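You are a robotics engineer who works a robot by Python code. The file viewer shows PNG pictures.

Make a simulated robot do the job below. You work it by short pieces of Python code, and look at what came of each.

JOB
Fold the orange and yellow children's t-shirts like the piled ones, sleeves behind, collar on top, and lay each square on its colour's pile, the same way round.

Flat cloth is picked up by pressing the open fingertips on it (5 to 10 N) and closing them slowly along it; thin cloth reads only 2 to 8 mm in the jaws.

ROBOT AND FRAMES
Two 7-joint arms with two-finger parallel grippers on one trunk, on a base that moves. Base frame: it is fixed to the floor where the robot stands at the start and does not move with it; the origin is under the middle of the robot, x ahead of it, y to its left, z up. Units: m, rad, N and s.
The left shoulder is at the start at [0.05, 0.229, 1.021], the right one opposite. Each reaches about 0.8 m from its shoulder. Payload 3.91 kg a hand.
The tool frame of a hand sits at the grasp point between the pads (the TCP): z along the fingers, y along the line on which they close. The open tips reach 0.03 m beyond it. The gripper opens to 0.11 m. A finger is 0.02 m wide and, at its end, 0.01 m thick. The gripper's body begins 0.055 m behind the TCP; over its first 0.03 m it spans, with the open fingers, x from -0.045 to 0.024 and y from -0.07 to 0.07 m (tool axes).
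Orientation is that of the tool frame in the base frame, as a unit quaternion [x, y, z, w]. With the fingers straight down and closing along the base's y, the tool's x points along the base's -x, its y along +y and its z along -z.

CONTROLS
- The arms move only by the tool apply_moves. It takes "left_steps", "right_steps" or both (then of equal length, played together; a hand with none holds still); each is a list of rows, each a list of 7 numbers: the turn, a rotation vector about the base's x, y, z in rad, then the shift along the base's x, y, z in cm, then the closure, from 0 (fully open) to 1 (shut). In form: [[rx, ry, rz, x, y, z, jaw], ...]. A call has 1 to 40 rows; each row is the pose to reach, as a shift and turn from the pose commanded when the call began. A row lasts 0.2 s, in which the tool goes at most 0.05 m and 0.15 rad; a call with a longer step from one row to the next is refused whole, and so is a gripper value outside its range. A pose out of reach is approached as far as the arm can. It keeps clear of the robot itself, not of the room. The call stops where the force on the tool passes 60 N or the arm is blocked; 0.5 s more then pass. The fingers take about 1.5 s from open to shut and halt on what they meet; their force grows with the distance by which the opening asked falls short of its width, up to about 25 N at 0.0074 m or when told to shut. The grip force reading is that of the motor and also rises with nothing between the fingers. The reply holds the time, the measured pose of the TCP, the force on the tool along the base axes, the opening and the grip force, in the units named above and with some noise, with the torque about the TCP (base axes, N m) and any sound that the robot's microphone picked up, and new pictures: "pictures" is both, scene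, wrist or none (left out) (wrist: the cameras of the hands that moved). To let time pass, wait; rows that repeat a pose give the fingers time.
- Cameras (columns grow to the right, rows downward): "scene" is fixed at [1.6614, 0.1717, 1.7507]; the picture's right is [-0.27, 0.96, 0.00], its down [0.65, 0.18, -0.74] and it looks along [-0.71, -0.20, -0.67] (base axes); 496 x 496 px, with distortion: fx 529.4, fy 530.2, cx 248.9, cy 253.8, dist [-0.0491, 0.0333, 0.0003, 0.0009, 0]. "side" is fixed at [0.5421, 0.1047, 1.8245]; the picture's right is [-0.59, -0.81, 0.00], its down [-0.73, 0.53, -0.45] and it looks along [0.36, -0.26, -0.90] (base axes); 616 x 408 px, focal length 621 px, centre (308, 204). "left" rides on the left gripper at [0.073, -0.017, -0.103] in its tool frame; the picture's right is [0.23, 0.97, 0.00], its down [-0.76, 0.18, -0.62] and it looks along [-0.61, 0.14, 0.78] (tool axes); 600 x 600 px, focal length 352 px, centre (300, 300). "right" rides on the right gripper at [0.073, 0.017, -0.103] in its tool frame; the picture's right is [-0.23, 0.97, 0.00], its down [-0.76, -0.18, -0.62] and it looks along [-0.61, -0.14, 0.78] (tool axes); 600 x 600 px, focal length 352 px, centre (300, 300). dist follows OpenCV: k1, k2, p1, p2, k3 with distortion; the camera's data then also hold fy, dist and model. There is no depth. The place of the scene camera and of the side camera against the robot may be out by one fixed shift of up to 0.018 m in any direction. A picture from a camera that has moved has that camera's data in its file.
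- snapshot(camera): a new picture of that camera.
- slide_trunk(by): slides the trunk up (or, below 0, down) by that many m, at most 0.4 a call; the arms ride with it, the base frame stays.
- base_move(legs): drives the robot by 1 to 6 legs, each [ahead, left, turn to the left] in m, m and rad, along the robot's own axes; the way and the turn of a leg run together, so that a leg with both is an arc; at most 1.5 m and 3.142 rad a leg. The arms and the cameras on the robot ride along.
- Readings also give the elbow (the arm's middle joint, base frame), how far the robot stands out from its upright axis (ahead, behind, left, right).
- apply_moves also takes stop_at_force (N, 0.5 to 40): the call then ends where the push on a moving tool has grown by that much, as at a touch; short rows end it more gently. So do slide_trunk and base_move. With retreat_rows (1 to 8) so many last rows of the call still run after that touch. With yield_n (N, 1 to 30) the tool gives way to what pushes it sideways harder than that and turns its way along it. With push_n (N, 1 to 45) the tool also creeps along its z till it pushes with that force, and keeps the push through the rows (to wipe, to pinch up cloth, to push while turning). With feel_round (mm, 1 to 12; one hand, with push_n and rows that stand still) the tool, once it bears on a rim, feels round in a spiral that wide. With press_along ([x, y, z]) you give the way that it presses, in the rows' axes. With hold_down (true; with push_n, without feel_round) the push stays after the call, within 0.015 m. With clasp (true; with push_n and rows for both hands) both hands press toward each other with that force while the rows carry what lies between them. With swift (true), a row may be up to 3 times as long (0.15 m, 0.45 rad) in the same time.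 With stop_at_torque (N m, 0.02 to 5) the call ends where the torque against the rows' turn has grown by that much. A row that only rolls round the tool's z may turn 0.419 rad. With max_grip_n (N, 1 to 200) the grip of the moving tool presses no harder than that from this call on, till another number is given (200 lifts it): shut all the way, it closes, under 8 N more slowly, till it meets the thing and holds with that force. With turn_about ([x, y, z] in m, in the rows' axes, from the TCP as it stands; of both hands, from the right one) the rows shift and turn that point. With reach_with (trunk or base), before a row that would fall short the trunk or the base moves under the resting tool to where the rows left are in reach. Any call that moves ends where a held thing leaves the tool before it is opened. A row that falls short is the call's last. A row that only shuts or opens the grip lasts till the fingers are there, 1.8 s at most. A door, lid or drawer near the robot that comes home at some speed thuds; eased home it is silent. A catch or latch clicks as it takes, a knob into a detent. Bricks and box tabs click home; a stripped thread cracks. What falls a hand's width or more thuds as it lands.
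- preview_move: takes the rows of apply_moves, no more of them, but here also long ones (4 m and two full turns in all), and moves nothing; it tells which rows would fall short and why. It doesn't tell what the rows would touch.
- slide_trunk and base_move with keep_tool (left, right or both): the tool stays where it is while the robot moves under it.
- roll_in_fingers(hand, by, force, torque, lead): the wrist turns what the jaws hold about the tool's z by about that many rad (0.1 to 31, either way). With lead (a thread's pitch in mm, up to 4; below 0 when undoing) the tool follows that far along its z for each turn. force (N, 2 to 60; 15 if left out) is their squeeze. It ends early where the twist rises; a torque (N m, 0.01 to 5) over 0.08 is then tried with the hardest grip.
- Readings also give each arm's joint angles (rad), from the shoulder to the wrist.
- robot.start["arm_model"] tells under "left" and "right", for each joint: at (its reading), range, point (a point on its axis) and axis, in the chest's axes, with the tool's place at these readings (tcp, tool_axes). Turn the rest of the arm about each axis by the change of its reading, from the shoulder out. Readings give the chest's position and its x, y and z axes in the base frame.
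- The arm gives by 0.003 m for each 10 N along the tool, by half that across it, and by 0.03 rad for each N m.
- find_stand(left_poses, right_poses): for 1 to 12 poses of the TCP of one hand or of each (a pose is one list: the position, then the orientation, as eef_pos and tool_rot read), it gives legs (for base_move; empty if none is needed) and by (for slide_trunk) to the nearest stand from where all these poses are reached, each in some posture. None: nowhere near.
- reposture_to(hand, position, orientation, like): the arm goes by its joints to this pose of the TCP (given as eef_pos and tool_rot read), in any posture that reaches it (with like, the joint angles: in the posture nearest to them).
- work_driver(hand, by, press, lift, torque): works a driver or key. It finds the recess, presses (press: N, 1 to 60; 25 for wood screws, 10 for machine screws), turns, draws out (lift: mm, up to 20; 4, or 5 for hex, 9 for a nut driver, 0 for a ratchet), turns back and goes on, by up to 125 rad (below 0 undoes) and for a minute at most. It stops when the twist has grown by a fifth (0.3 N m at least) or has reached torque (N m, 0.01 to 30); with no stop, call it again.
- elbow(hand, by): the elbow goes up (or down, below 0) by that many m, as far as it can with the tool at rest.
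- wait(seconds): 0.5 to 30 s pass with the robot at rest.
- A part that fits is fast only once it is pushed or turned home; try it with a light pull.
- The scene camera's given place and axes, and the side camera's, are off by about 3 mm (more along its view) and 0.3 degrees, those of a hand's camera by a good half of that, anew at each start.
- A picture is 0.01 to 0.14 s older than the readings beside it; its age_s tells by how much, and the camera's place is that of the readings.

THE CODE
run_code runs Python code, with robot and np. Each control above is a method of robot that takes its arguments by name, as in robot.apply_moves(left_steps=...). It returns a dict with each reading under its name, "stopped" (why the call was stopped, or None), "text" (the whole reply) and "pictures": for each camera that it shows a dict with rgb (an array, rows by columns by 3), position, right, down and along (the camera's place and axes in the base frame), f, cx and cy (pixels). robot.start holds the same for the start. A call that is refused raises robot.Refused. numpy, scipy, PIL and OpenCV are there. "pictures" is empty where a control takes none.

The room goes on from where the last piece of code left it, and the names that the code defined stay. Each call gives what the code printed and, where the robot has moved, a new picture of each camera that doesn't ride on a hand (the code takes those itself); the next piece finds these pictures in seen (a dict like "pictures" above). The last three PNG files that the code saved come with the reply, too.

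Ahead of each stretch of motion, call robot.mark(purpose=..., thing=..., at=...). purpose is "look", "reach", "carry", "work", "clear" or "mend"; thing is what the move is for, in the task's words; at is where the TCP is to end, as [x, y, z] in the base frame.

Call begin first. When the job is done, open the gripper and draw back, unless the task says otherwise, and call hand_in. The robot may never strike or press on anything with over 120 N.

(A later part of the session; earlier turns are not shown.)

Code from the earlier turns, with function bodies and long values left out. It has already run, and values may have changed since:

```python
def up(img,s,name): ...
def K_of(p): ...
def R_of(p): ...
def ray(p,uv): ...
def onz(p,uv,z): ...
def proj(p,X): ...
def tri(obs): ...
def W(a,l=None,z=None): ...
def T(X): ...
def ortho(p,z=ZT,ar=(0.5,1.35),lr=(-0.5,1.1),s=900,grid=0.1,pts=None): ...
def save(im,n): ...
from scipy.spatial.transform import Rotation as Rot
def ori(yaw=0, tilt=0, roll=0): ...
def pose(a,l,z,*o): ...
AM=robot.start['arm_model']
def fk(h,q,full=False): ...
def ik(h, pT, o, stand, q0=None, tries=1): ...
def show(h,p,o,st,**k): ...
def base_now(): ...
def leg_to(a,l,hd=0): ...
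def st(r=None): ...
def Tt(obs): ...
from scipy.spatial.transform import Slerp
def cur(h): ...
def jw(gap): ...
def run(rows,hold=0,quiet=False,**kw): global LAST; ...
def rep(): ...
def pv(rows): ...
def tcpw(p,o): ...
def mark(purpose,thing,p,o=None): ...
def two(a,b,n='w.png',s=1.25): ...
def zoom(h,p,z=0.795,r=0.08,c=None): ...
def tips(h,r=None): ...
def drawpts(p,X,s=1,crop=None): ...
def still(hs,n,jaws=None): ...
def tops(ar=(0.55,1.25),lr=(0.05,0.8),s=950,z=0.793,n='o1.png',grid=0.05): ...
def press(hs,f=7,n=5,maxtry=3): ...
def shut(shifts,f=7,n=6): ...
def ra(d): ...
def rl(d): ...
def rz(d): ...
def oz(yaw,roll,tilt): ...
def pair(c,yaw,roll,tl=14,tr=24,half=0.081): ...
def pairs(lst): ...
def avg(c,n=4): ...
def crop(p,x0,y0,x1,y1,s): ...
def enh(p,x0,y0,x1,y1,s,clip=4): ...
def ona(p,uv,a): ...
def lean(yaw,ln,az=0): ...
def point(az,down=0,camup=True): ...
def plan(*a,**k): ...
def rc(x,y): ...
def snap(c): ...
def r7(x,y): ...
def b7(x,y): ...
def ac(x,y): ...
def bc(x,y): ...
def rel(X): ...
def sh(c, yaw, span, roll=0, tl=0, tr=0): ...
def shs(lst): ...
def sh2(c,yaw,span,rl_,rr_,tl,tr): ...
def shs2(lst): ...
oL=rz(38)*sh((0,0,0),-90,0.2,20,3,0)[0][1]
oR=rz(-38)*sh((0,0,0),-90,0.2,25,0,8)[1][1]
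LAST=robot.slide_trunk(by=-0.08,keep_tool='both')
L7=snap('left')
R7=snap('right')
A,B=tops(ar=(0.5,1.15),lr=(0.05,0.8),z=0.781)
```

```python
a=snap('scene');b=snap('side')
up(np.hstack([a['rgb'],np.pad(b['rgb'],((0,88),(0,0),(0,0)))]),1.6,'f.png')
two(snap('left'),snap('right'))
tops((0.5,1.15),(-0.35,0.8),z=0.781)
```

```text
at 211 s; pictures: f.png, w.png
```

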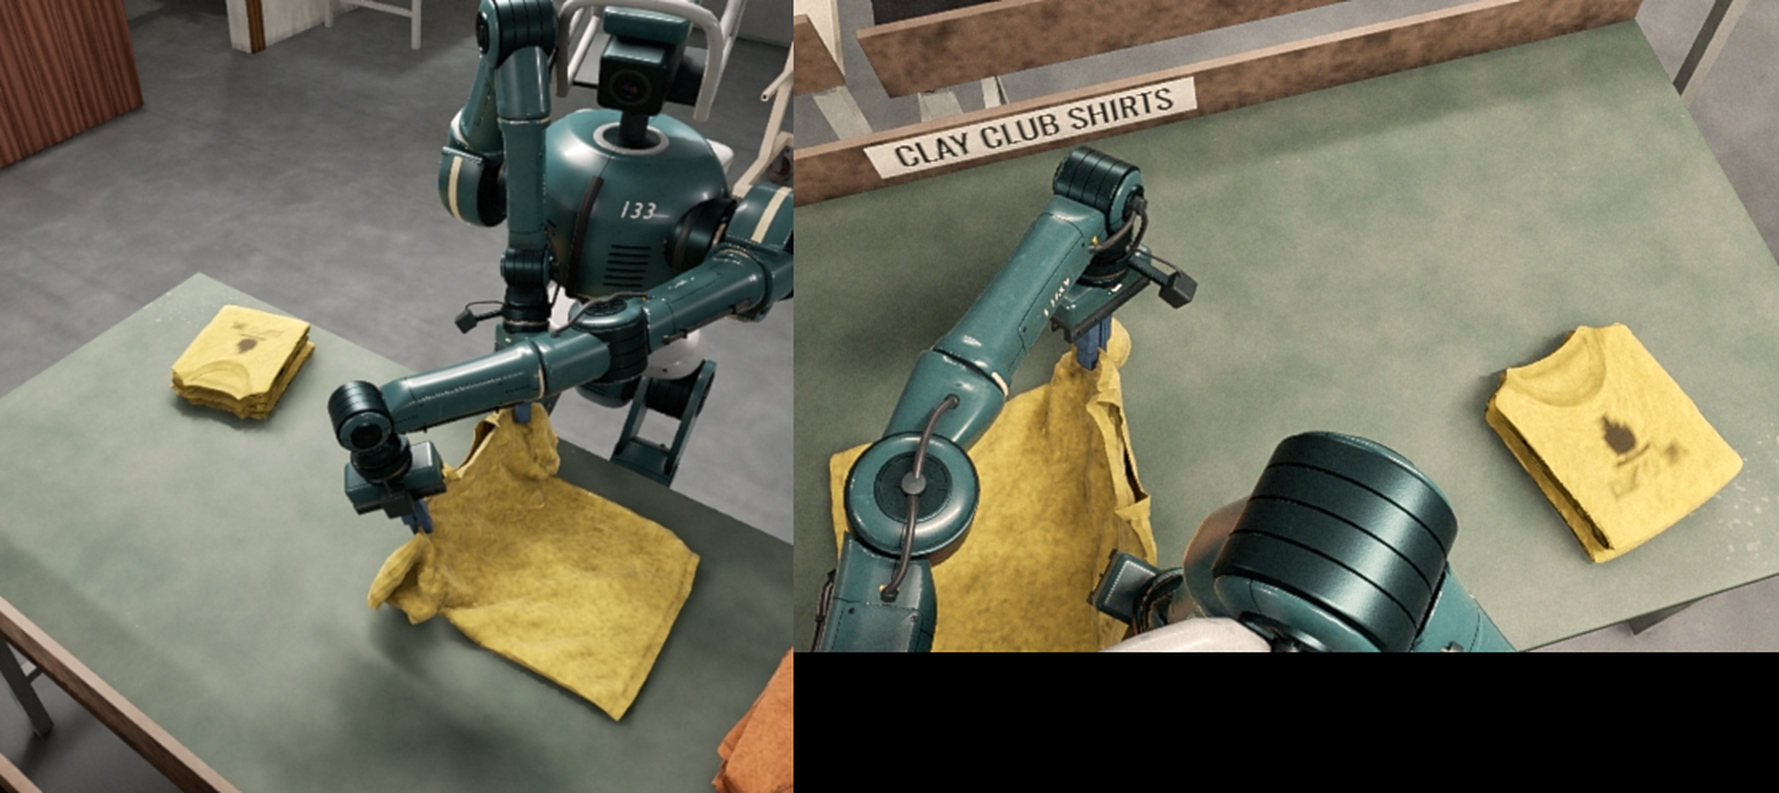

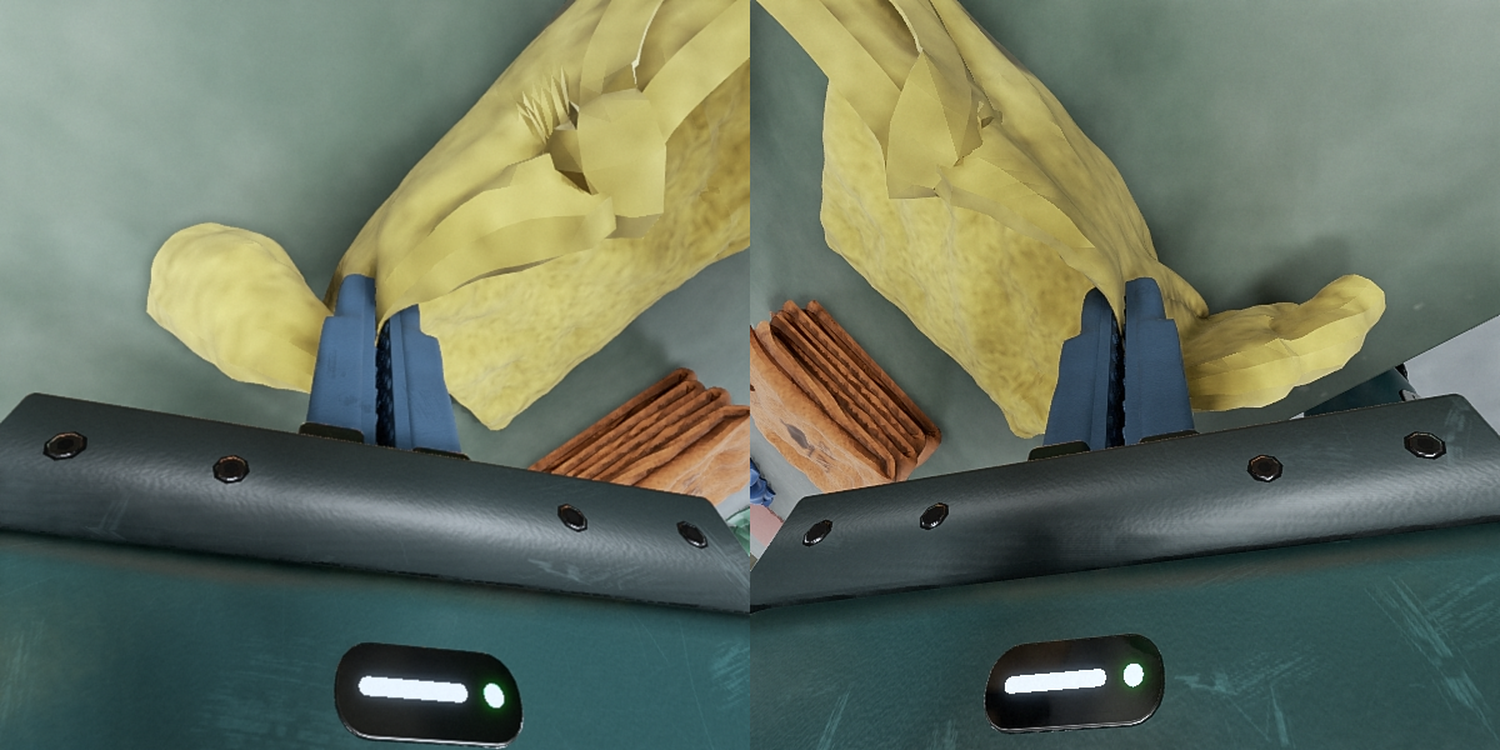

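```python
print(LAST['text'])
pL,oL0=cur('left');pR,oR0=cur('right')
def short(rows):
    r=robot.preview_move(**rows);return r['text'][:420]
for dl,z in [(0,0.80),(-0.03,0.80),(-0.06,0.80),(-0.06,0.85)]:
    for yl,yr in [(0,0),(0,20)]:
        rows=plan(left=[((pL[0],pL[1]+dl,z),rz(yl)*oL0,1)],right=[((pR[0],pR[1]+dl,z),rz(yr)*oR0,1)])
        print(dl,z,yl,yr,short(rows));print()
```

```text
t: 210.3
left_eef_pos: [0.9995, 0.0038, 0.9341]
left_tool_rot: [-0.155, 0.972, 0.169, -0.052]
left_force: [0.3, 0.5, 0.2]
left_moment: [-0.09, 0.06, -0.01]
left_finger_gap: 0.0025
left_gripper_force: 25.6
left_joint angles: [1.606, -0.26, -1.894, 0.443, -1.285, 1.815, -1.794]
left_elbow: [0.8591, 0.1912, 1.1391]
right_eef_pos: [0.7565, 0.093, 0.9328]
right_tool_rot: [0.845, -0.484, 0.164, -0.158]
right_force: [-0.3, -0.2, -0.4]
right_moment: [0.02, -0.08, 0.02]
right_finger_gap: 0.0025
right_gripper_force: 25.4
right_joint angles: [2.738, -0.342, -2.354, 2.436, 0.557, -0.309, 0.946]
right_elbow: [0.6172, 0.0221, 1.3939]
right hand out of reach, approached as far as the arm can: row 1
trunk travel left (down, up): [-0.355, 0.148]
robot x, y, heading: [0.4916, 0.188, -0.35]
stands out: [0.64, 0.3, 0.3, 0.3]
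chest position: [0.4905, 0.1876, 1.1352]
chest axes: [[0.9383, -0.3459, 0.0], [0.3459, 0.9383, 0.0], [0.0, 0.0, 1.0]]
0 0.8 0 0 left hand would fall short: row 4, 5 (row 4: joint 2 at its end (1 is at the shoulder); short by 0.011 m and 0.0 rad; the last pose is in reach with the trunk moved by -0.05 m; with reach_with the robot looks for a place from which the rows are in reach)

0 0.8 0 20 left hand would fall short: row 4, 5 (row 4: joint 2 at its end (1 is at the shoulder); short by 0.011 m and 0.0 rad; the last pose is in reach with the trunk moved by -0.05 m; with reach_with the robot looks for a place from which the rows are in reach)

-0.03 0.8 0 0 left hand would fall short: row 3, 4, 5 (row 3: joint 2 at its end (1 is at the shoulder); short by 0.032 m and 0.0 rad; no clear posture reaches the last pose from here; it does with the base 0.1 m ahead and 0.0 to the left; it does with the tool turned by [-0.489, -0.175, 0.017] rad about the base axes; with reach_with the robot looks for a place from which the rows are in reach)

-0.03 0.8 0 20 left hand would fall short: row 3, 4, 5 (row 3: joint 2 at its end (1 is at the shoulder); short by 0.032 m and 0.0 rad; no clear posture reaches the last pose from here; it does with the base 0.1 m ahead and 0.0 to the left; it does with the tool turned by [-0.489, -0.175, 0.017] rad about the base axes; with reach_with the robot looks for a place from which the rows are in reach)

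-0.06 0.8 0 0 left hand would fall short: row 2, 3, 4, 5 (row 2: joint 2 at its end (1 is at the shoulder); short by 0.022 m and 0.0 rad; no clear posture reaches the last pose from here; it does with the base 0.1 m ahead and 0.0 to the left; it does with the tool turned by [-0.489, -0.175, 0.017] rad about the base axes; with reach_with the robot looks for a place from which the rows are in reach)

-0.06 0.8 0 20 left hand would fall short: row 2, 3, 4, 5 (row 2: joint 2 at its end (1 is at the shoulder); short by 0.022 m and 0.0 rad; no clear posture reaches the last pose from here; it does with the base 0.1 m ahead and 0.0 to the left; it does with the tool turned by [-0.489, -0.175, 0.017] rad about the base axes; with reach_with the robot looks for a place from which the rows are in reach)

-0.06 0.85 0 0 left hand would fall short: row 2, 3, 4 (row 2: joint 2 at its end (1 is at the shoulder); short by 0.028 m and 0.0 rad; no clear posture reaches the last pose from here; it does with the base 0.1 m ahead and 0.0 to the left; it does with the tool turned by [-0.489, -0.175, 0.017] rad about the base axes; with reach_with the robot looks for a place from which the rows are in reach)
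right hand would fall short: row 4 

-0.06 0.85 0 20 left hand would fall short: row 2, 3, 4, 5 (row 2: joint 2 at its end (1 is at the shoulder); short by 0.013 m and 0.0 rad; no clear posture reaches the last pose from here; it does with the base 0.1 m ahead and 0.0 to the left; it does with the tool turned by [-0.489, -0.175, 0.017] rad about the base axes; with reach_with the robot looks for a place from which the rows are in reach)
at 211 s; pictures: scene, side
```

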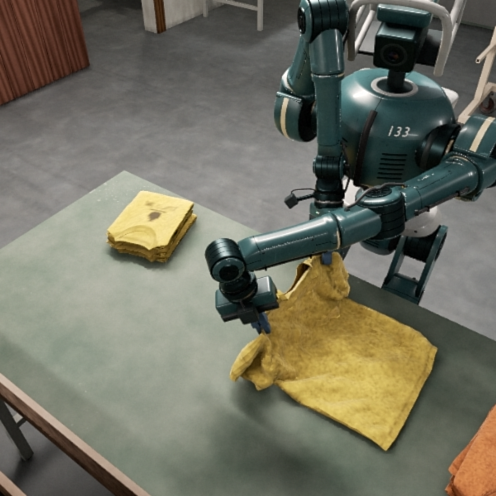

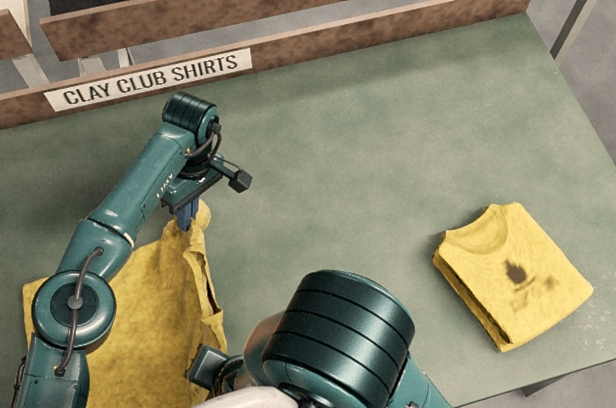

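```python
mark('work','yellow t-shirt',(0.93,0.21,0.80),oL0)
b=base_now()
LAST=robot.base_move(legs=[leg_to(b[0],b[1]-0.08,0)]);rep()
pL,oL0=cur('left');pR,oR0=cur('right')
rows=plan(left=[((pL[0],pL[1],0.842),oL0,1)],right=[((pR[0],pR[1],0.842),oR0,1)],v=0.03)
r=pv(rows)
if 'short' not in r['text']:
    run(rows)
a=snap('scene');b=snap('side')
two(snap('left'),snap('right'))
```

```text
t 212.8 stopped: None base [ 0.396  0.265 -0.305] cz 1.1349
  left tip [0.9296 0.2742 0.9055] F [-0.1  0.7  0.1] gap 0.0025 gf 25.3 q [ 1.6  -0.26 -1.89  0.44 -1.28  1.82 -1.8 ]
  right tip [0.6895 0.2753 0.9054] F [-0.3 -0.3 -0.4] gap 0.0025 gf 24.8 q [ 2.72 -0.33 -2.35  2.44  0.61 -0.32  0.88]
rows 4 preview: every row is in reach
t 214.7 stopped: None base [ 0.396  0.264 -0.305] cz 1.1354
  left tip [0.9292 0.2744 0.8412] F [-0.1  0.7  0.1] gap 0.0025 gf 24.5 q [ 1.46 -0.34 -1.94  0.26 -1.33  1.74 -1.88]
  right tip [0.6895 0.2754 0.842 ] F [-0.3 -0.3 -0.3] gap 0.0025 gf 25.1 q [ 2.3  -0.28 -2.41  2.38  0.64 -0.65  0.67]
  > left joints allow a turn about the tool's z of: [1.047, -4.887]
  > right joints allow a turn about the tool's z of: [4.363, -0.175]
at 215 s; pictures: scene, side, w.png
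```

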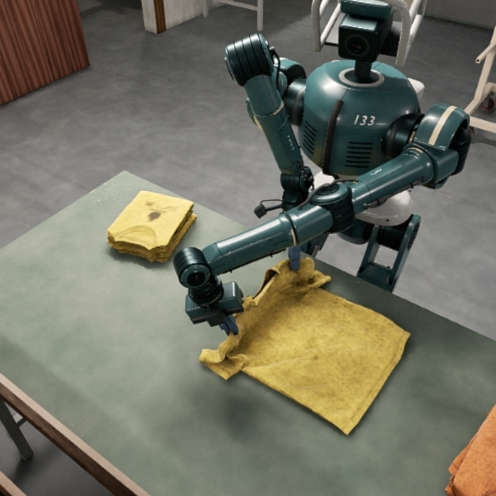

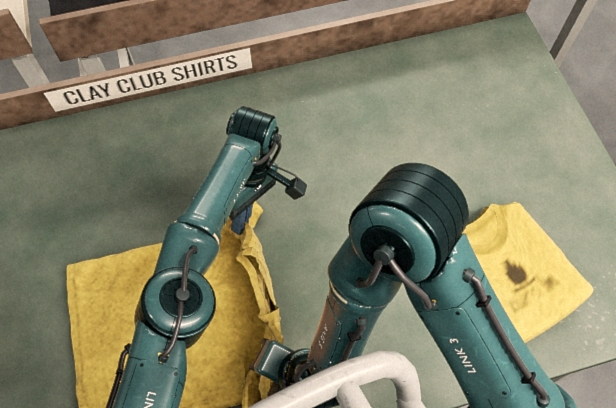

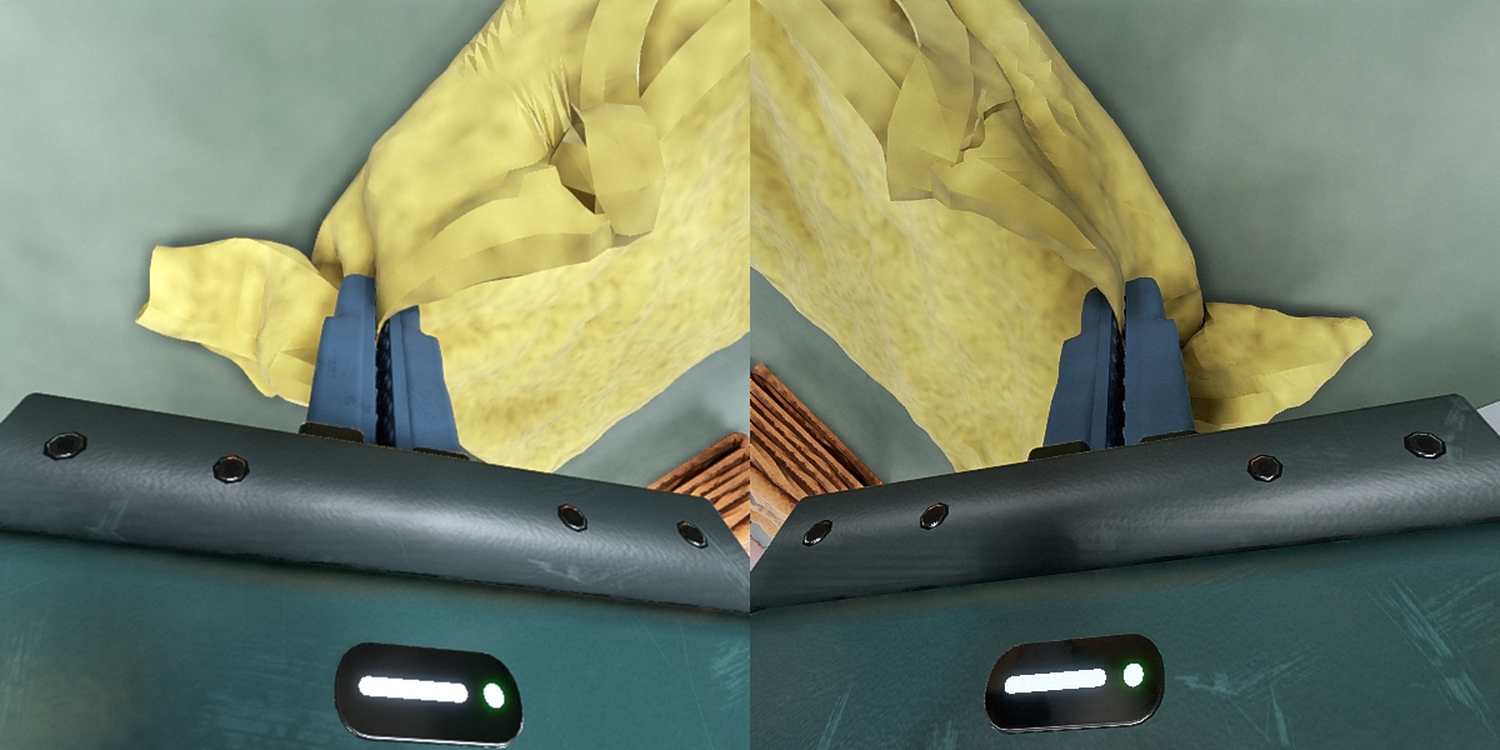

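```python
b=base_now()
LAST=robot.base_move(legs=[leg_to(b[0],b[1]-0.055,0)]);rep()
LAST=robot.slide_trunk(by=-0.038);rep()
two(snap('left'),snap('right'))
a,b=tops((0.5,1.15),(-0.1,0.75),z=0.781)
```

```text
t 216.8 stopped: None base [0.395 0.209 0.268] cz 1.1355
  left tip [0.9292 0.2216 0.8417] F [-0.4  0.8 -0.3] gap 0.0025 gf 25.0 q [ 1.46 -0.34 -1.94  0.26 -1.33  1.74 -1.88]
  right tip [0.689  0.2215 0.8422] F [-0.4 -0.1 -0.5] gap 0.0025 gf 24.7 q [ 2.3  -0.28 -2.41  2.38  0.64 -0.65  0.67]
t 217.9 stopped: None base [0.395 0.209 0.268] cz 1.0976
  left tip [0.9289 0.2214 0.8037] F [-0.   0.4  0.3] gap 0.0025 gf 25.1 q [ 1.46 -0.34 -1.94  0.27 -1.33  1.74 -1.87]
  right tip [0.6891 0.2213 0.805 ] F [-0.4 -0.5 -0.3] gap 0.0025 gf 25.1 q [ 2.3  -0.28 -2.41  2.38  0.64 -0.65  0.66]
at 218 s; pictures: scene, side, w.png, o1.png
```

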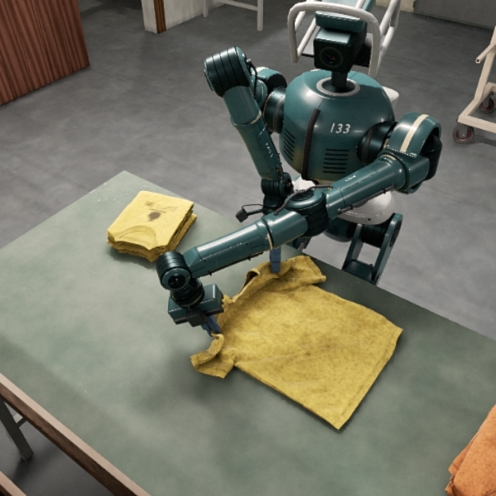

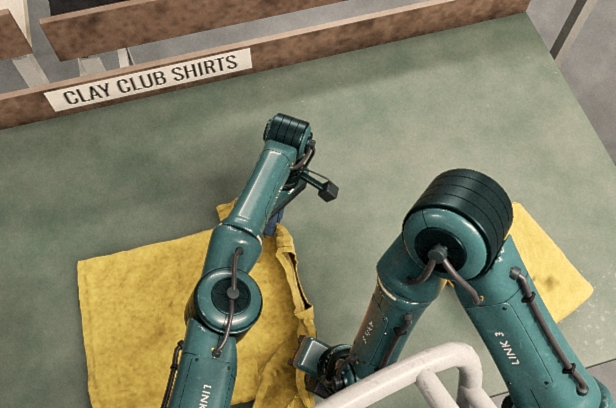

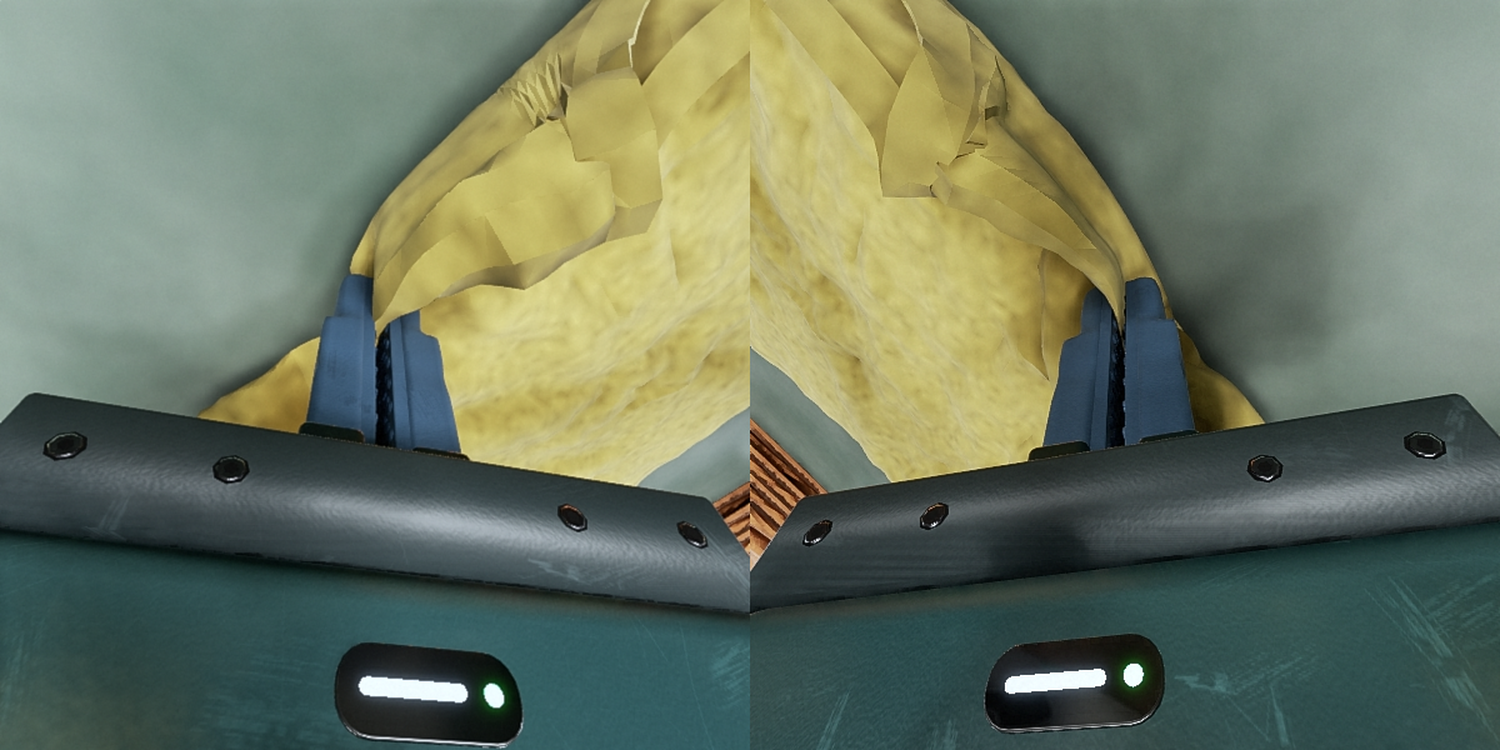

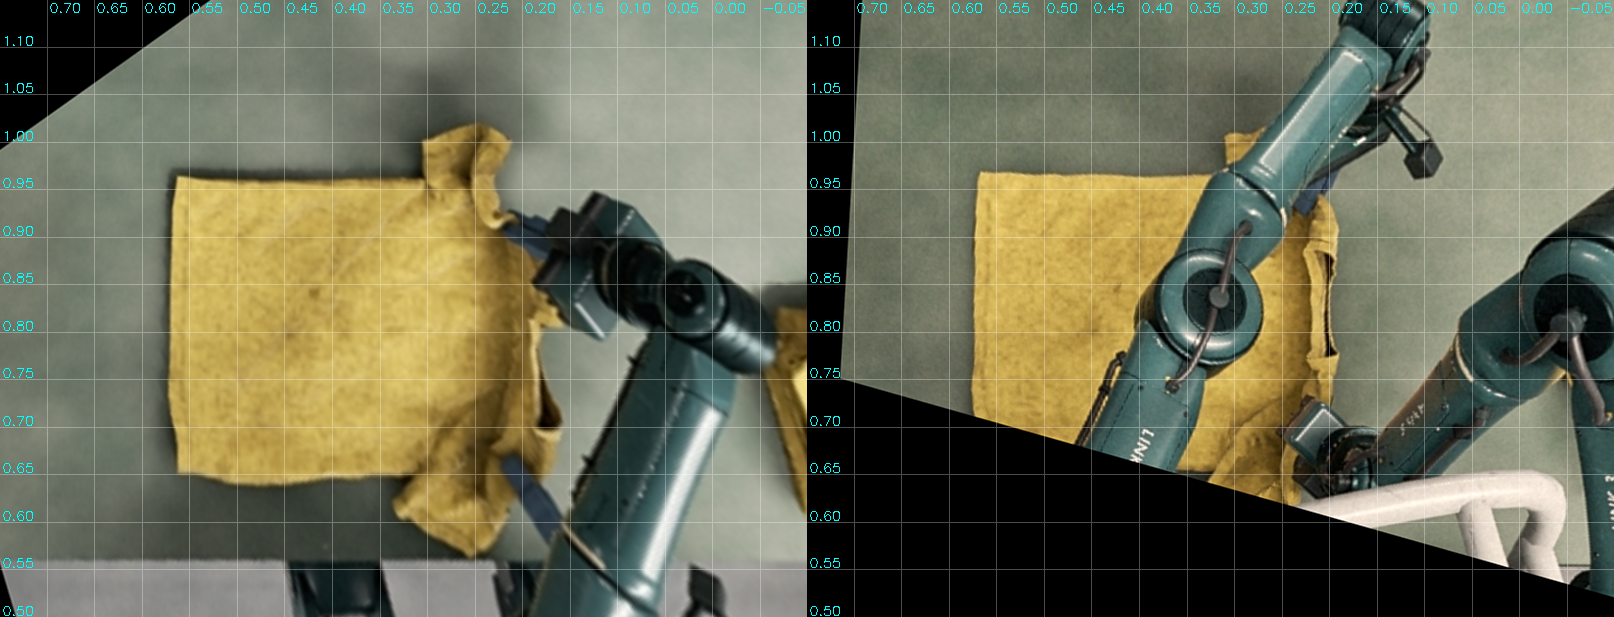

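```python
a=avg('scene',4);b=avg('side',4)
save(np.hstack([crop(a,170,230,350,400,4.5)[:760],crop(b,190,190,370,360,4.5)[:760]]),'c.png')
pL,oL0=cur('left');pR,oR0=cur('right')
def short(rows):
    r=robot.preview_move(**rows);return r['text'][:200]
for ang in [15,30]:
  for dl in [0,0.03]:
    for yl,yr in [(0,0),(-20,20),(-38,38)]:
        rows=plan(left=[((pL[0],pL[1]+dl,0.80),ra(ang)*rz(yl)*oL0,1)])
        rows2=plan(right=[((pR[0],pR[1]+dl,0.80),ra(ang)*rz(yr)*oR0,1)])
        print(ang,dl,yl,yr,'\n  ',short(rows),'\n  ',short(rows2))
```

```text
15 0 0 0 
   left hand would fall short: row 2, 3, 4 (row 2: joint 2 at its end (1 is at the shoulder); short by 0.005 m and 0.122 rad; no clear posture reaches the last pose from here; it does with the base 0.1 m 
   every row is in reach
15 0 -20 20 
   left hand would fall short: row 2, 3, 4, 5 (row 2: joint 2 at its end (1 is at the shoulder); short by 0.004 m and 0.122 rad; no clear posture reaches the last pose from here; it does with the base 0. 
   every row is in reach
15 0 -38 38 
   left hand would fall short: row 2, 3, 4, 5, 6, 7, 8 (row 2: joint 2 at its end (1 is at the shoulder); short by 0.002 m and 0.087 rad; the last pose is in reach with the trunk moved by -0.05 m; with r 
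   every row is in reach
15 0.03 0 0 
   left hand would fall short: row 2, 3, 4 (row 2: the arm is stretched; short by 0.009 m and 0.105 rad; no clear posture reaches the last pose from here; it does with the base 0.1 m ahead and 0.0 to the 
   every row is in reach
15 0.03 -20 20 
   left hand would fall short: row 2, 3, 4, 5 (row 2: joint 2 at its end (1 is at the shoulder); short by 0.003 m and 0.07 rad; the last pose is in reach with the trunk moved by -0.05 m; with reach_with  
   every row is in reach
15 0.03 -38 38 
   every row is in reach 
   every row is in reach
30 0 0 0 
   left hand would fall short: row 2, 3, 4, 5, 6 (row 2: joint 2 at its end (1 is at the shoulder); short by 0.006 m and 0.14 rad; no clear posture reaches the last pose from here; it does with the base  
   every row is in reach
30 0 -20 20 
   left hand would fall short: row 2, 3, 4, 5, 6, 7 (row 2: joint 2 at its end (1 is at the shoulder); short by 0.005 m and 0.14 rad; no clear posture reaches the last pose from here; it does with the ba 
   every row is in reach
30 0 -38 38 
   left hand would fall short: row 2, 3, 4, 5, 6, 7, 8, 9 (row 2: joint 2 at its end (1 is at the shoulder); short by 0.004 m and 0.122 rad; no clear posture reaches the last pose from here; it does with 
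   every row is in reach
30 0.03 0 0 
   left hand would fall short: row 2, 3, 4, 5, 6 (row 2: joint 2 at its end (1 is at the shoulder); short by 0.004 m and 0.122 rad; no clear posture reaches the last pose from here; it does with the base 
   every row is in reach
30 0.03 -20 20 
   left hand would fall short: row 2, 3, 4, 5, 6, 7 (row 2: joint 2 at its end (1 is at the shoulder); short by 0.003 m and 0.122 rad; no clear posture reaches the last pose from here; it does with the b 
   every row is in reach
30 0.03 -38 38 
   left hand would fall short: row 2, 3, 4, 5, 6, 7, 8, 9 (row 2: joint 2 at its end (1 is at the shoulder); short by 0.002 m and 0.105 rad; no clear posture reaches the last pose from here; it does with 
   every row is in reach
at 218 s; pictures: scene, side, c.png
```

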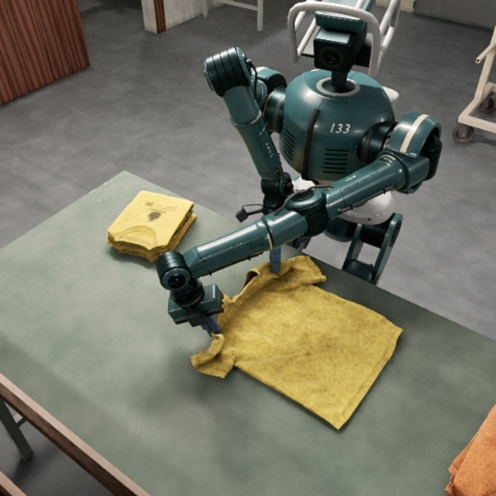

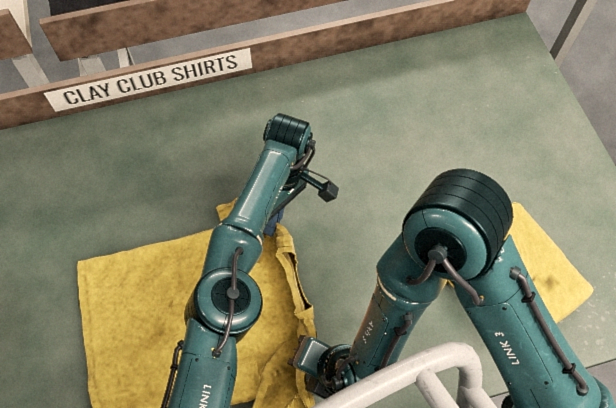

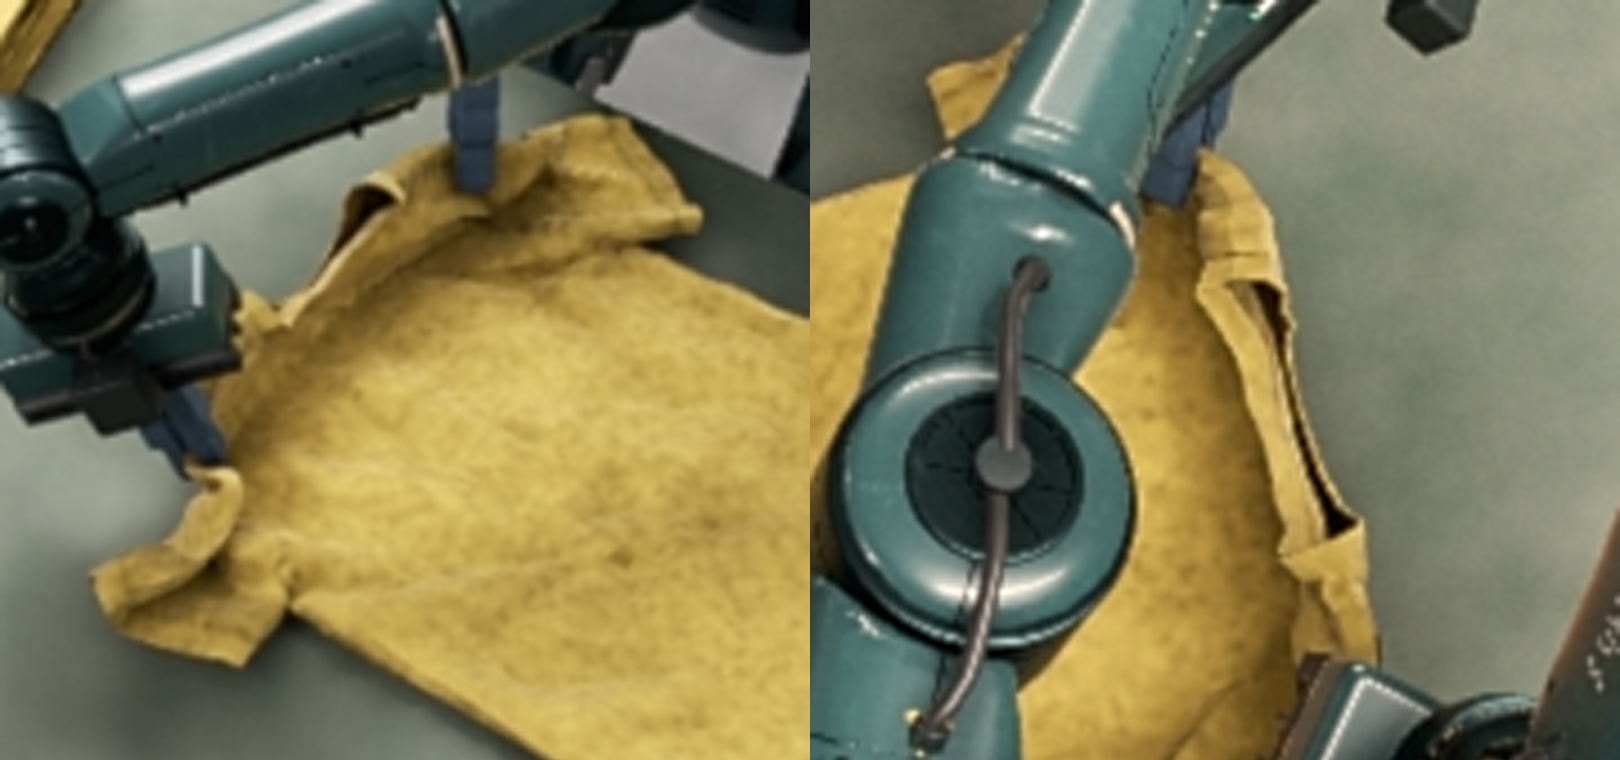

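```python
mark('clear','yellow t-shirt',(0.93,0.15,0.81),oL0)
j=jw(0.045)
run(still(['left','right'],4,[1-(1-j)*k for k in (0.33,0.66,1,1)]))
a=avg('scene',3);b=avg('side',3)
save(np.hstack([crop(a,170,230,350,400,4.5)[:760],crop(b,190,190,370,360,4.5)[:760]]),'c.png')
two(snap('left'),snap('right'))
```

```text
t 219.7 stopped: None base [0.395 0.209 0.268] cz 1.0976
  left tip [0.929  0.2214 0.8035] F [0.2 0.6 0.2] gap 0.0445 gf 0.1 q [ 1.46 -0.34 -1.94  0.26 -1.33  1.74 -1.88]
  right tip [0.6893 0.2214 0.8042] F [-0.4 -0.1 -0.3] gap 0.0445 gf 0.1 q [ 2.3  -0.28 -2.41  2.38  0.64 -0.65  0.66]
  > left_mean force: [0.32, 0.53, 0.24]
  > right_mean force: [-0.55, -0.05, -0.26]
  > left joints allow a turn about the tool's z of: [1.047, -4.887]
  > right joints allow a turn about the tool's z of: [4.363, -0.175]
at 220 s; pictures: scene, side, c.png, w.png
```

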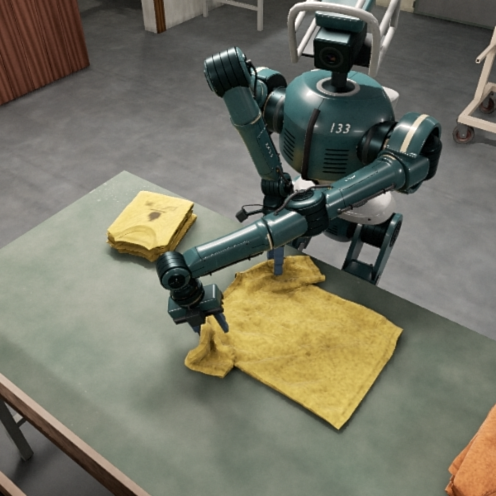

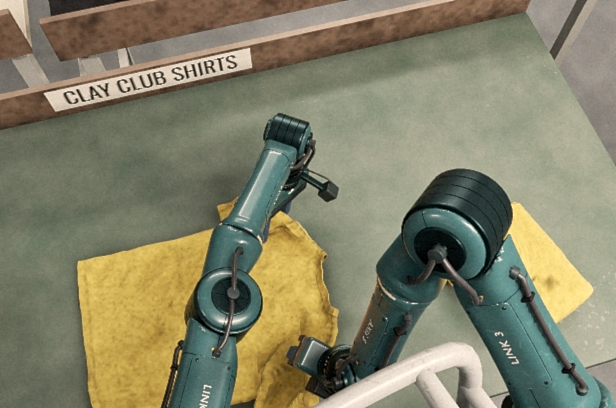

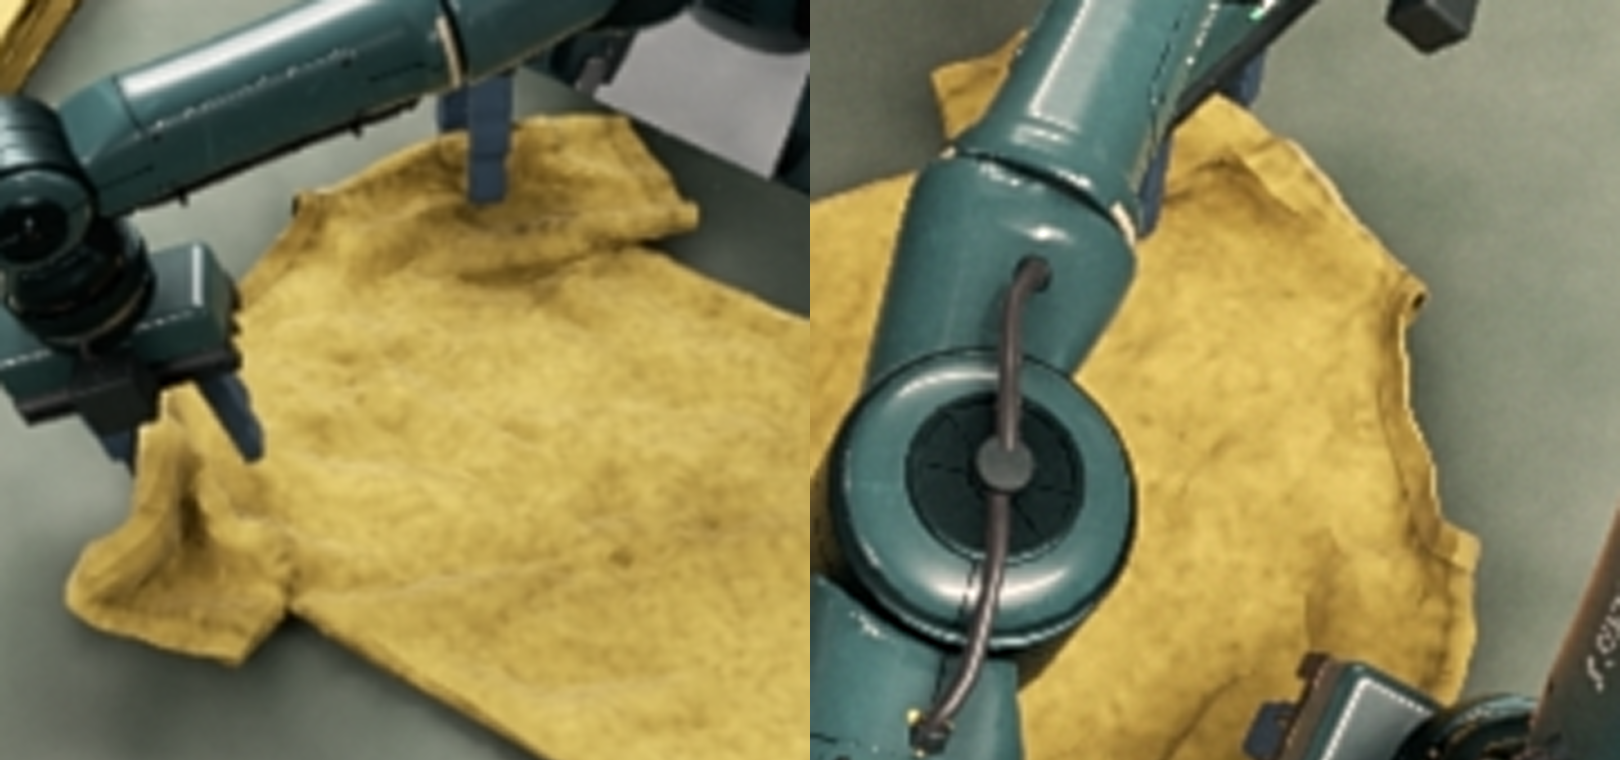

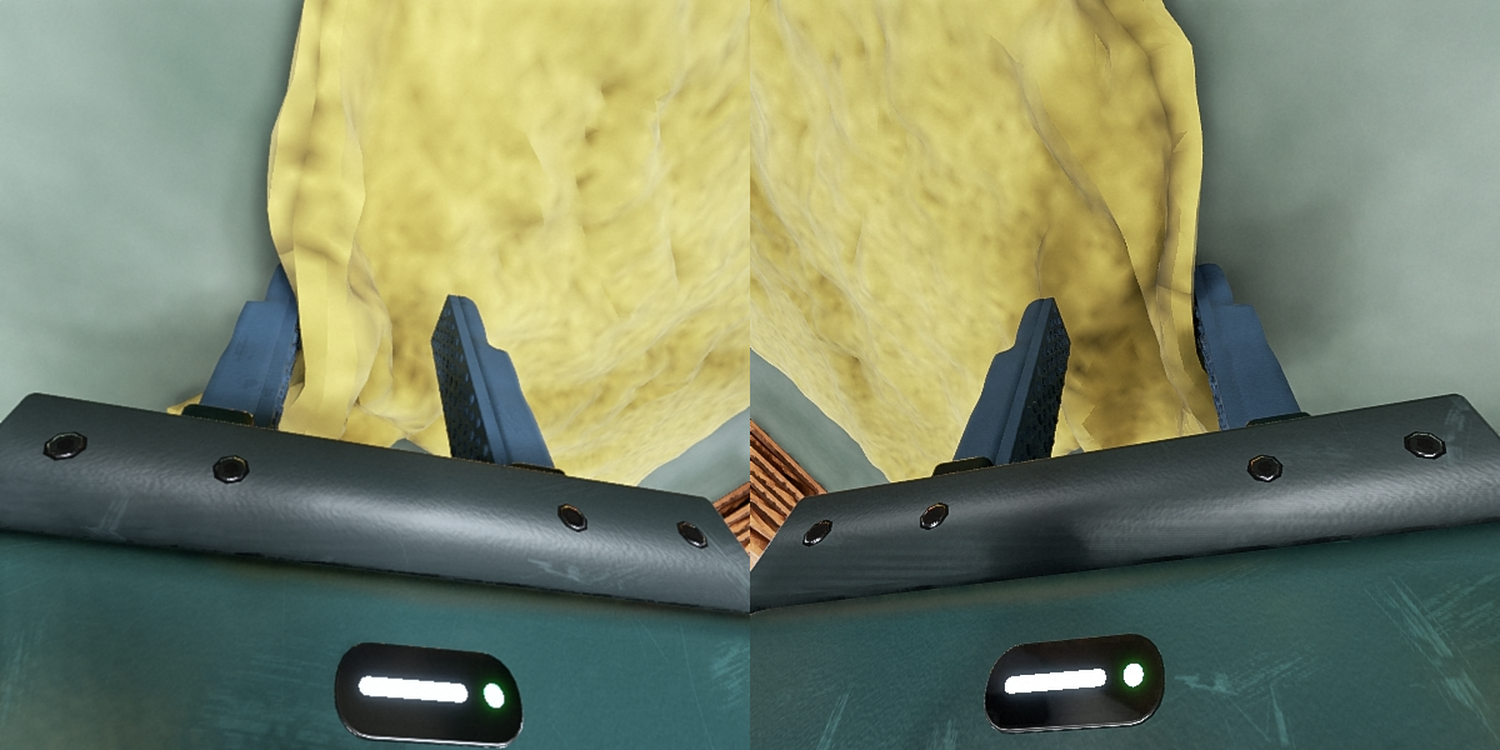

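```python
pL,oL0=cur('left');pR,oR0=cur('right')
print(robot.start['arm_model']['right'] if False else '')
L=[(pL+[0.006,-0.004,0.012],oL0,jw(0.08)),(pL+[0.008,-0.004,0.07],oL0,jw(0.08)),((0.90,0.30,0.93),ori(15,8),jw(0.06)),((0.88,0.40,0.94),ori(0,12),jw(0.04))]
R=[(pR+[-0.006,-0.008,0.012],oR0,jw(0.08)),(pR+[-0.008,-0.022,0.07],oR0,jw(0.08)),((0.72,0.14,0.92),oR0,jw(0.06)),((0.76,0.08,0.94),oR0,jw(0.04))]
print(np.round(T(oL0.apply([1,0,0])),2),np.round(T(oR0.apply([1,0,0])),2))
rows=plan(left=L,right=R);r=pv(rows)
```

```text
[-0.78 -0.63  0.05] [ 0.75 -0.65  0.12]
rows 13 preview: left hand would fall short: row 2, 3 (row 2: joint 2 at its end (1 is at the shoulder); short by 0.004 m and 0.0 rad; another posture of the arm reaches the last pose; with reach_with the robot looks for a place from which the rows are in reach)
right hand would fall short: row 5, 6, 7, 8, 9, 10 (row 5: joint 4 at its end (1 is at the shoulder); short by 0.01 m and 0.0 rad; another posture of the arm reaches the last pose; with reach_with the robot looks for a place from which the rows are in reach)
at 220 s; pictures: scene, side
```

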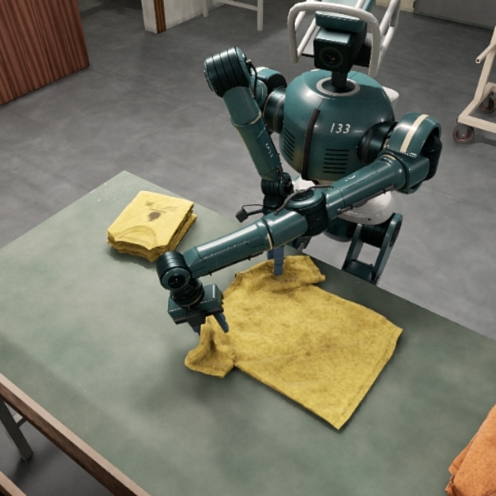

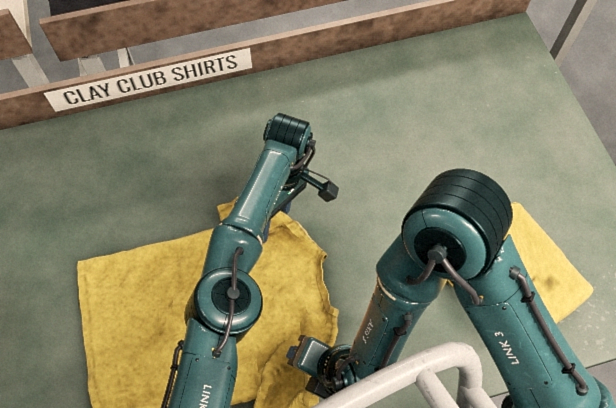

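```python
L=[(pL+[0.002,0.0,0.013],oL0,jw(0.08)),(pL+[0.002,0.004,0.06],oL0,jw(0.08)),((0.90,0.30,0.92),ori(15,8),jw(0.06)),((0.88,0.40,0.94),ori(0,12),jw(0.04))]
R=[(pR+[-0.003,-0.006,0.013],oR0,jw(0.08)),(pR+[-0.002,-0.016,0.05],oR0,jw(0.08)),((0.72,0.18,0.885),oR0,jw(0.06)),((0.77,0.15,0.91),oR0,jw(0.04))]
rows=plan(left=L,right=R);r=pv(rows)
st=(0.395,0.209,0,1.0976)
show('right',(0.86,0.0,0.94),(0,12),st,q0=[2,0.7,-2,1.9,-1.3,1.4,-2])
print(np.round(AM['right']['range'],2).tolist())
```

```text
rows 13 preview: every row is in reach
right (0.86, 0.0, 0.94) (0, 12) (0.395, 0.209, 0, 1.0976) err 0.000 0.00 [ 2.01  0.84 -2.03  1.94 -1.53  1.25 -2.08] elbow [ 0.65 -0.24  1.18]
[[-1.15, 2.97], [-0.4, 2.57], [-2.57, 2.57], [0.03, 2.51], [-2.86, 2.86], [-2.01, 2.01], [-3.0, 3.0]]
at 220 s; pictures: scene, side
```

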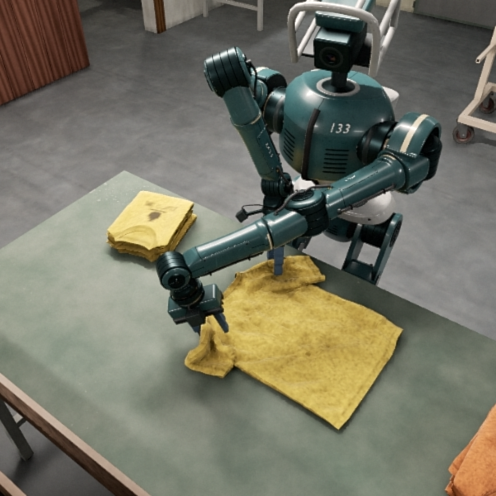

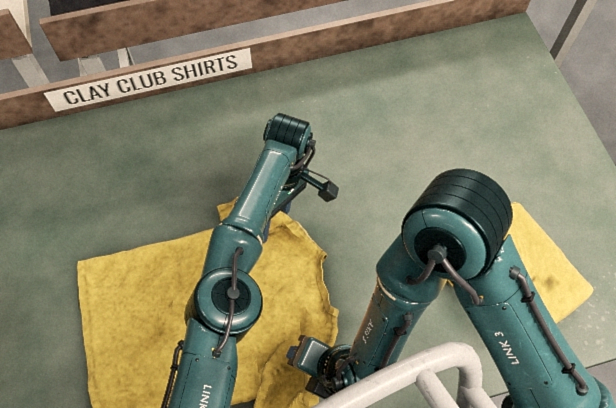

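```python
mark('clear','yellow t-shirt',(0.88,0.40,0.94),ori(0,12))
run(rows)
Y0=tops((0.5,1.15),(-0.1,0.75),z=0.781)
wl=snap('left');wr=snap('right');two(wl,wr)
```

```text
t 223.3 stopped: None base [0.395 0.209 0.268] cz 1.0977
  left tip [0.88   0.4006 0.9401] F [-1.2 -0.5  0.2] gap 0.0393 gf 0.0 q [ 1.92  0.8  -1.83  1.87 -1.52  1.39 -2.09]
  right tip [0.7696 0.1495 0.9101] F [-0.6 -0.1 -0.6] gap 0.0395 gf 0.0 q [ 2.61  0.18 -2.56  2.37  1.29 -0.32 -0.31]
  > left joints allow a turn about the tool's z of: [0.873, -5.061]
  > right joints allow a turn about the tool's z of: [3.665, -2.618]
at 223 s; pictures: scene, side, o1.png, w.png
```

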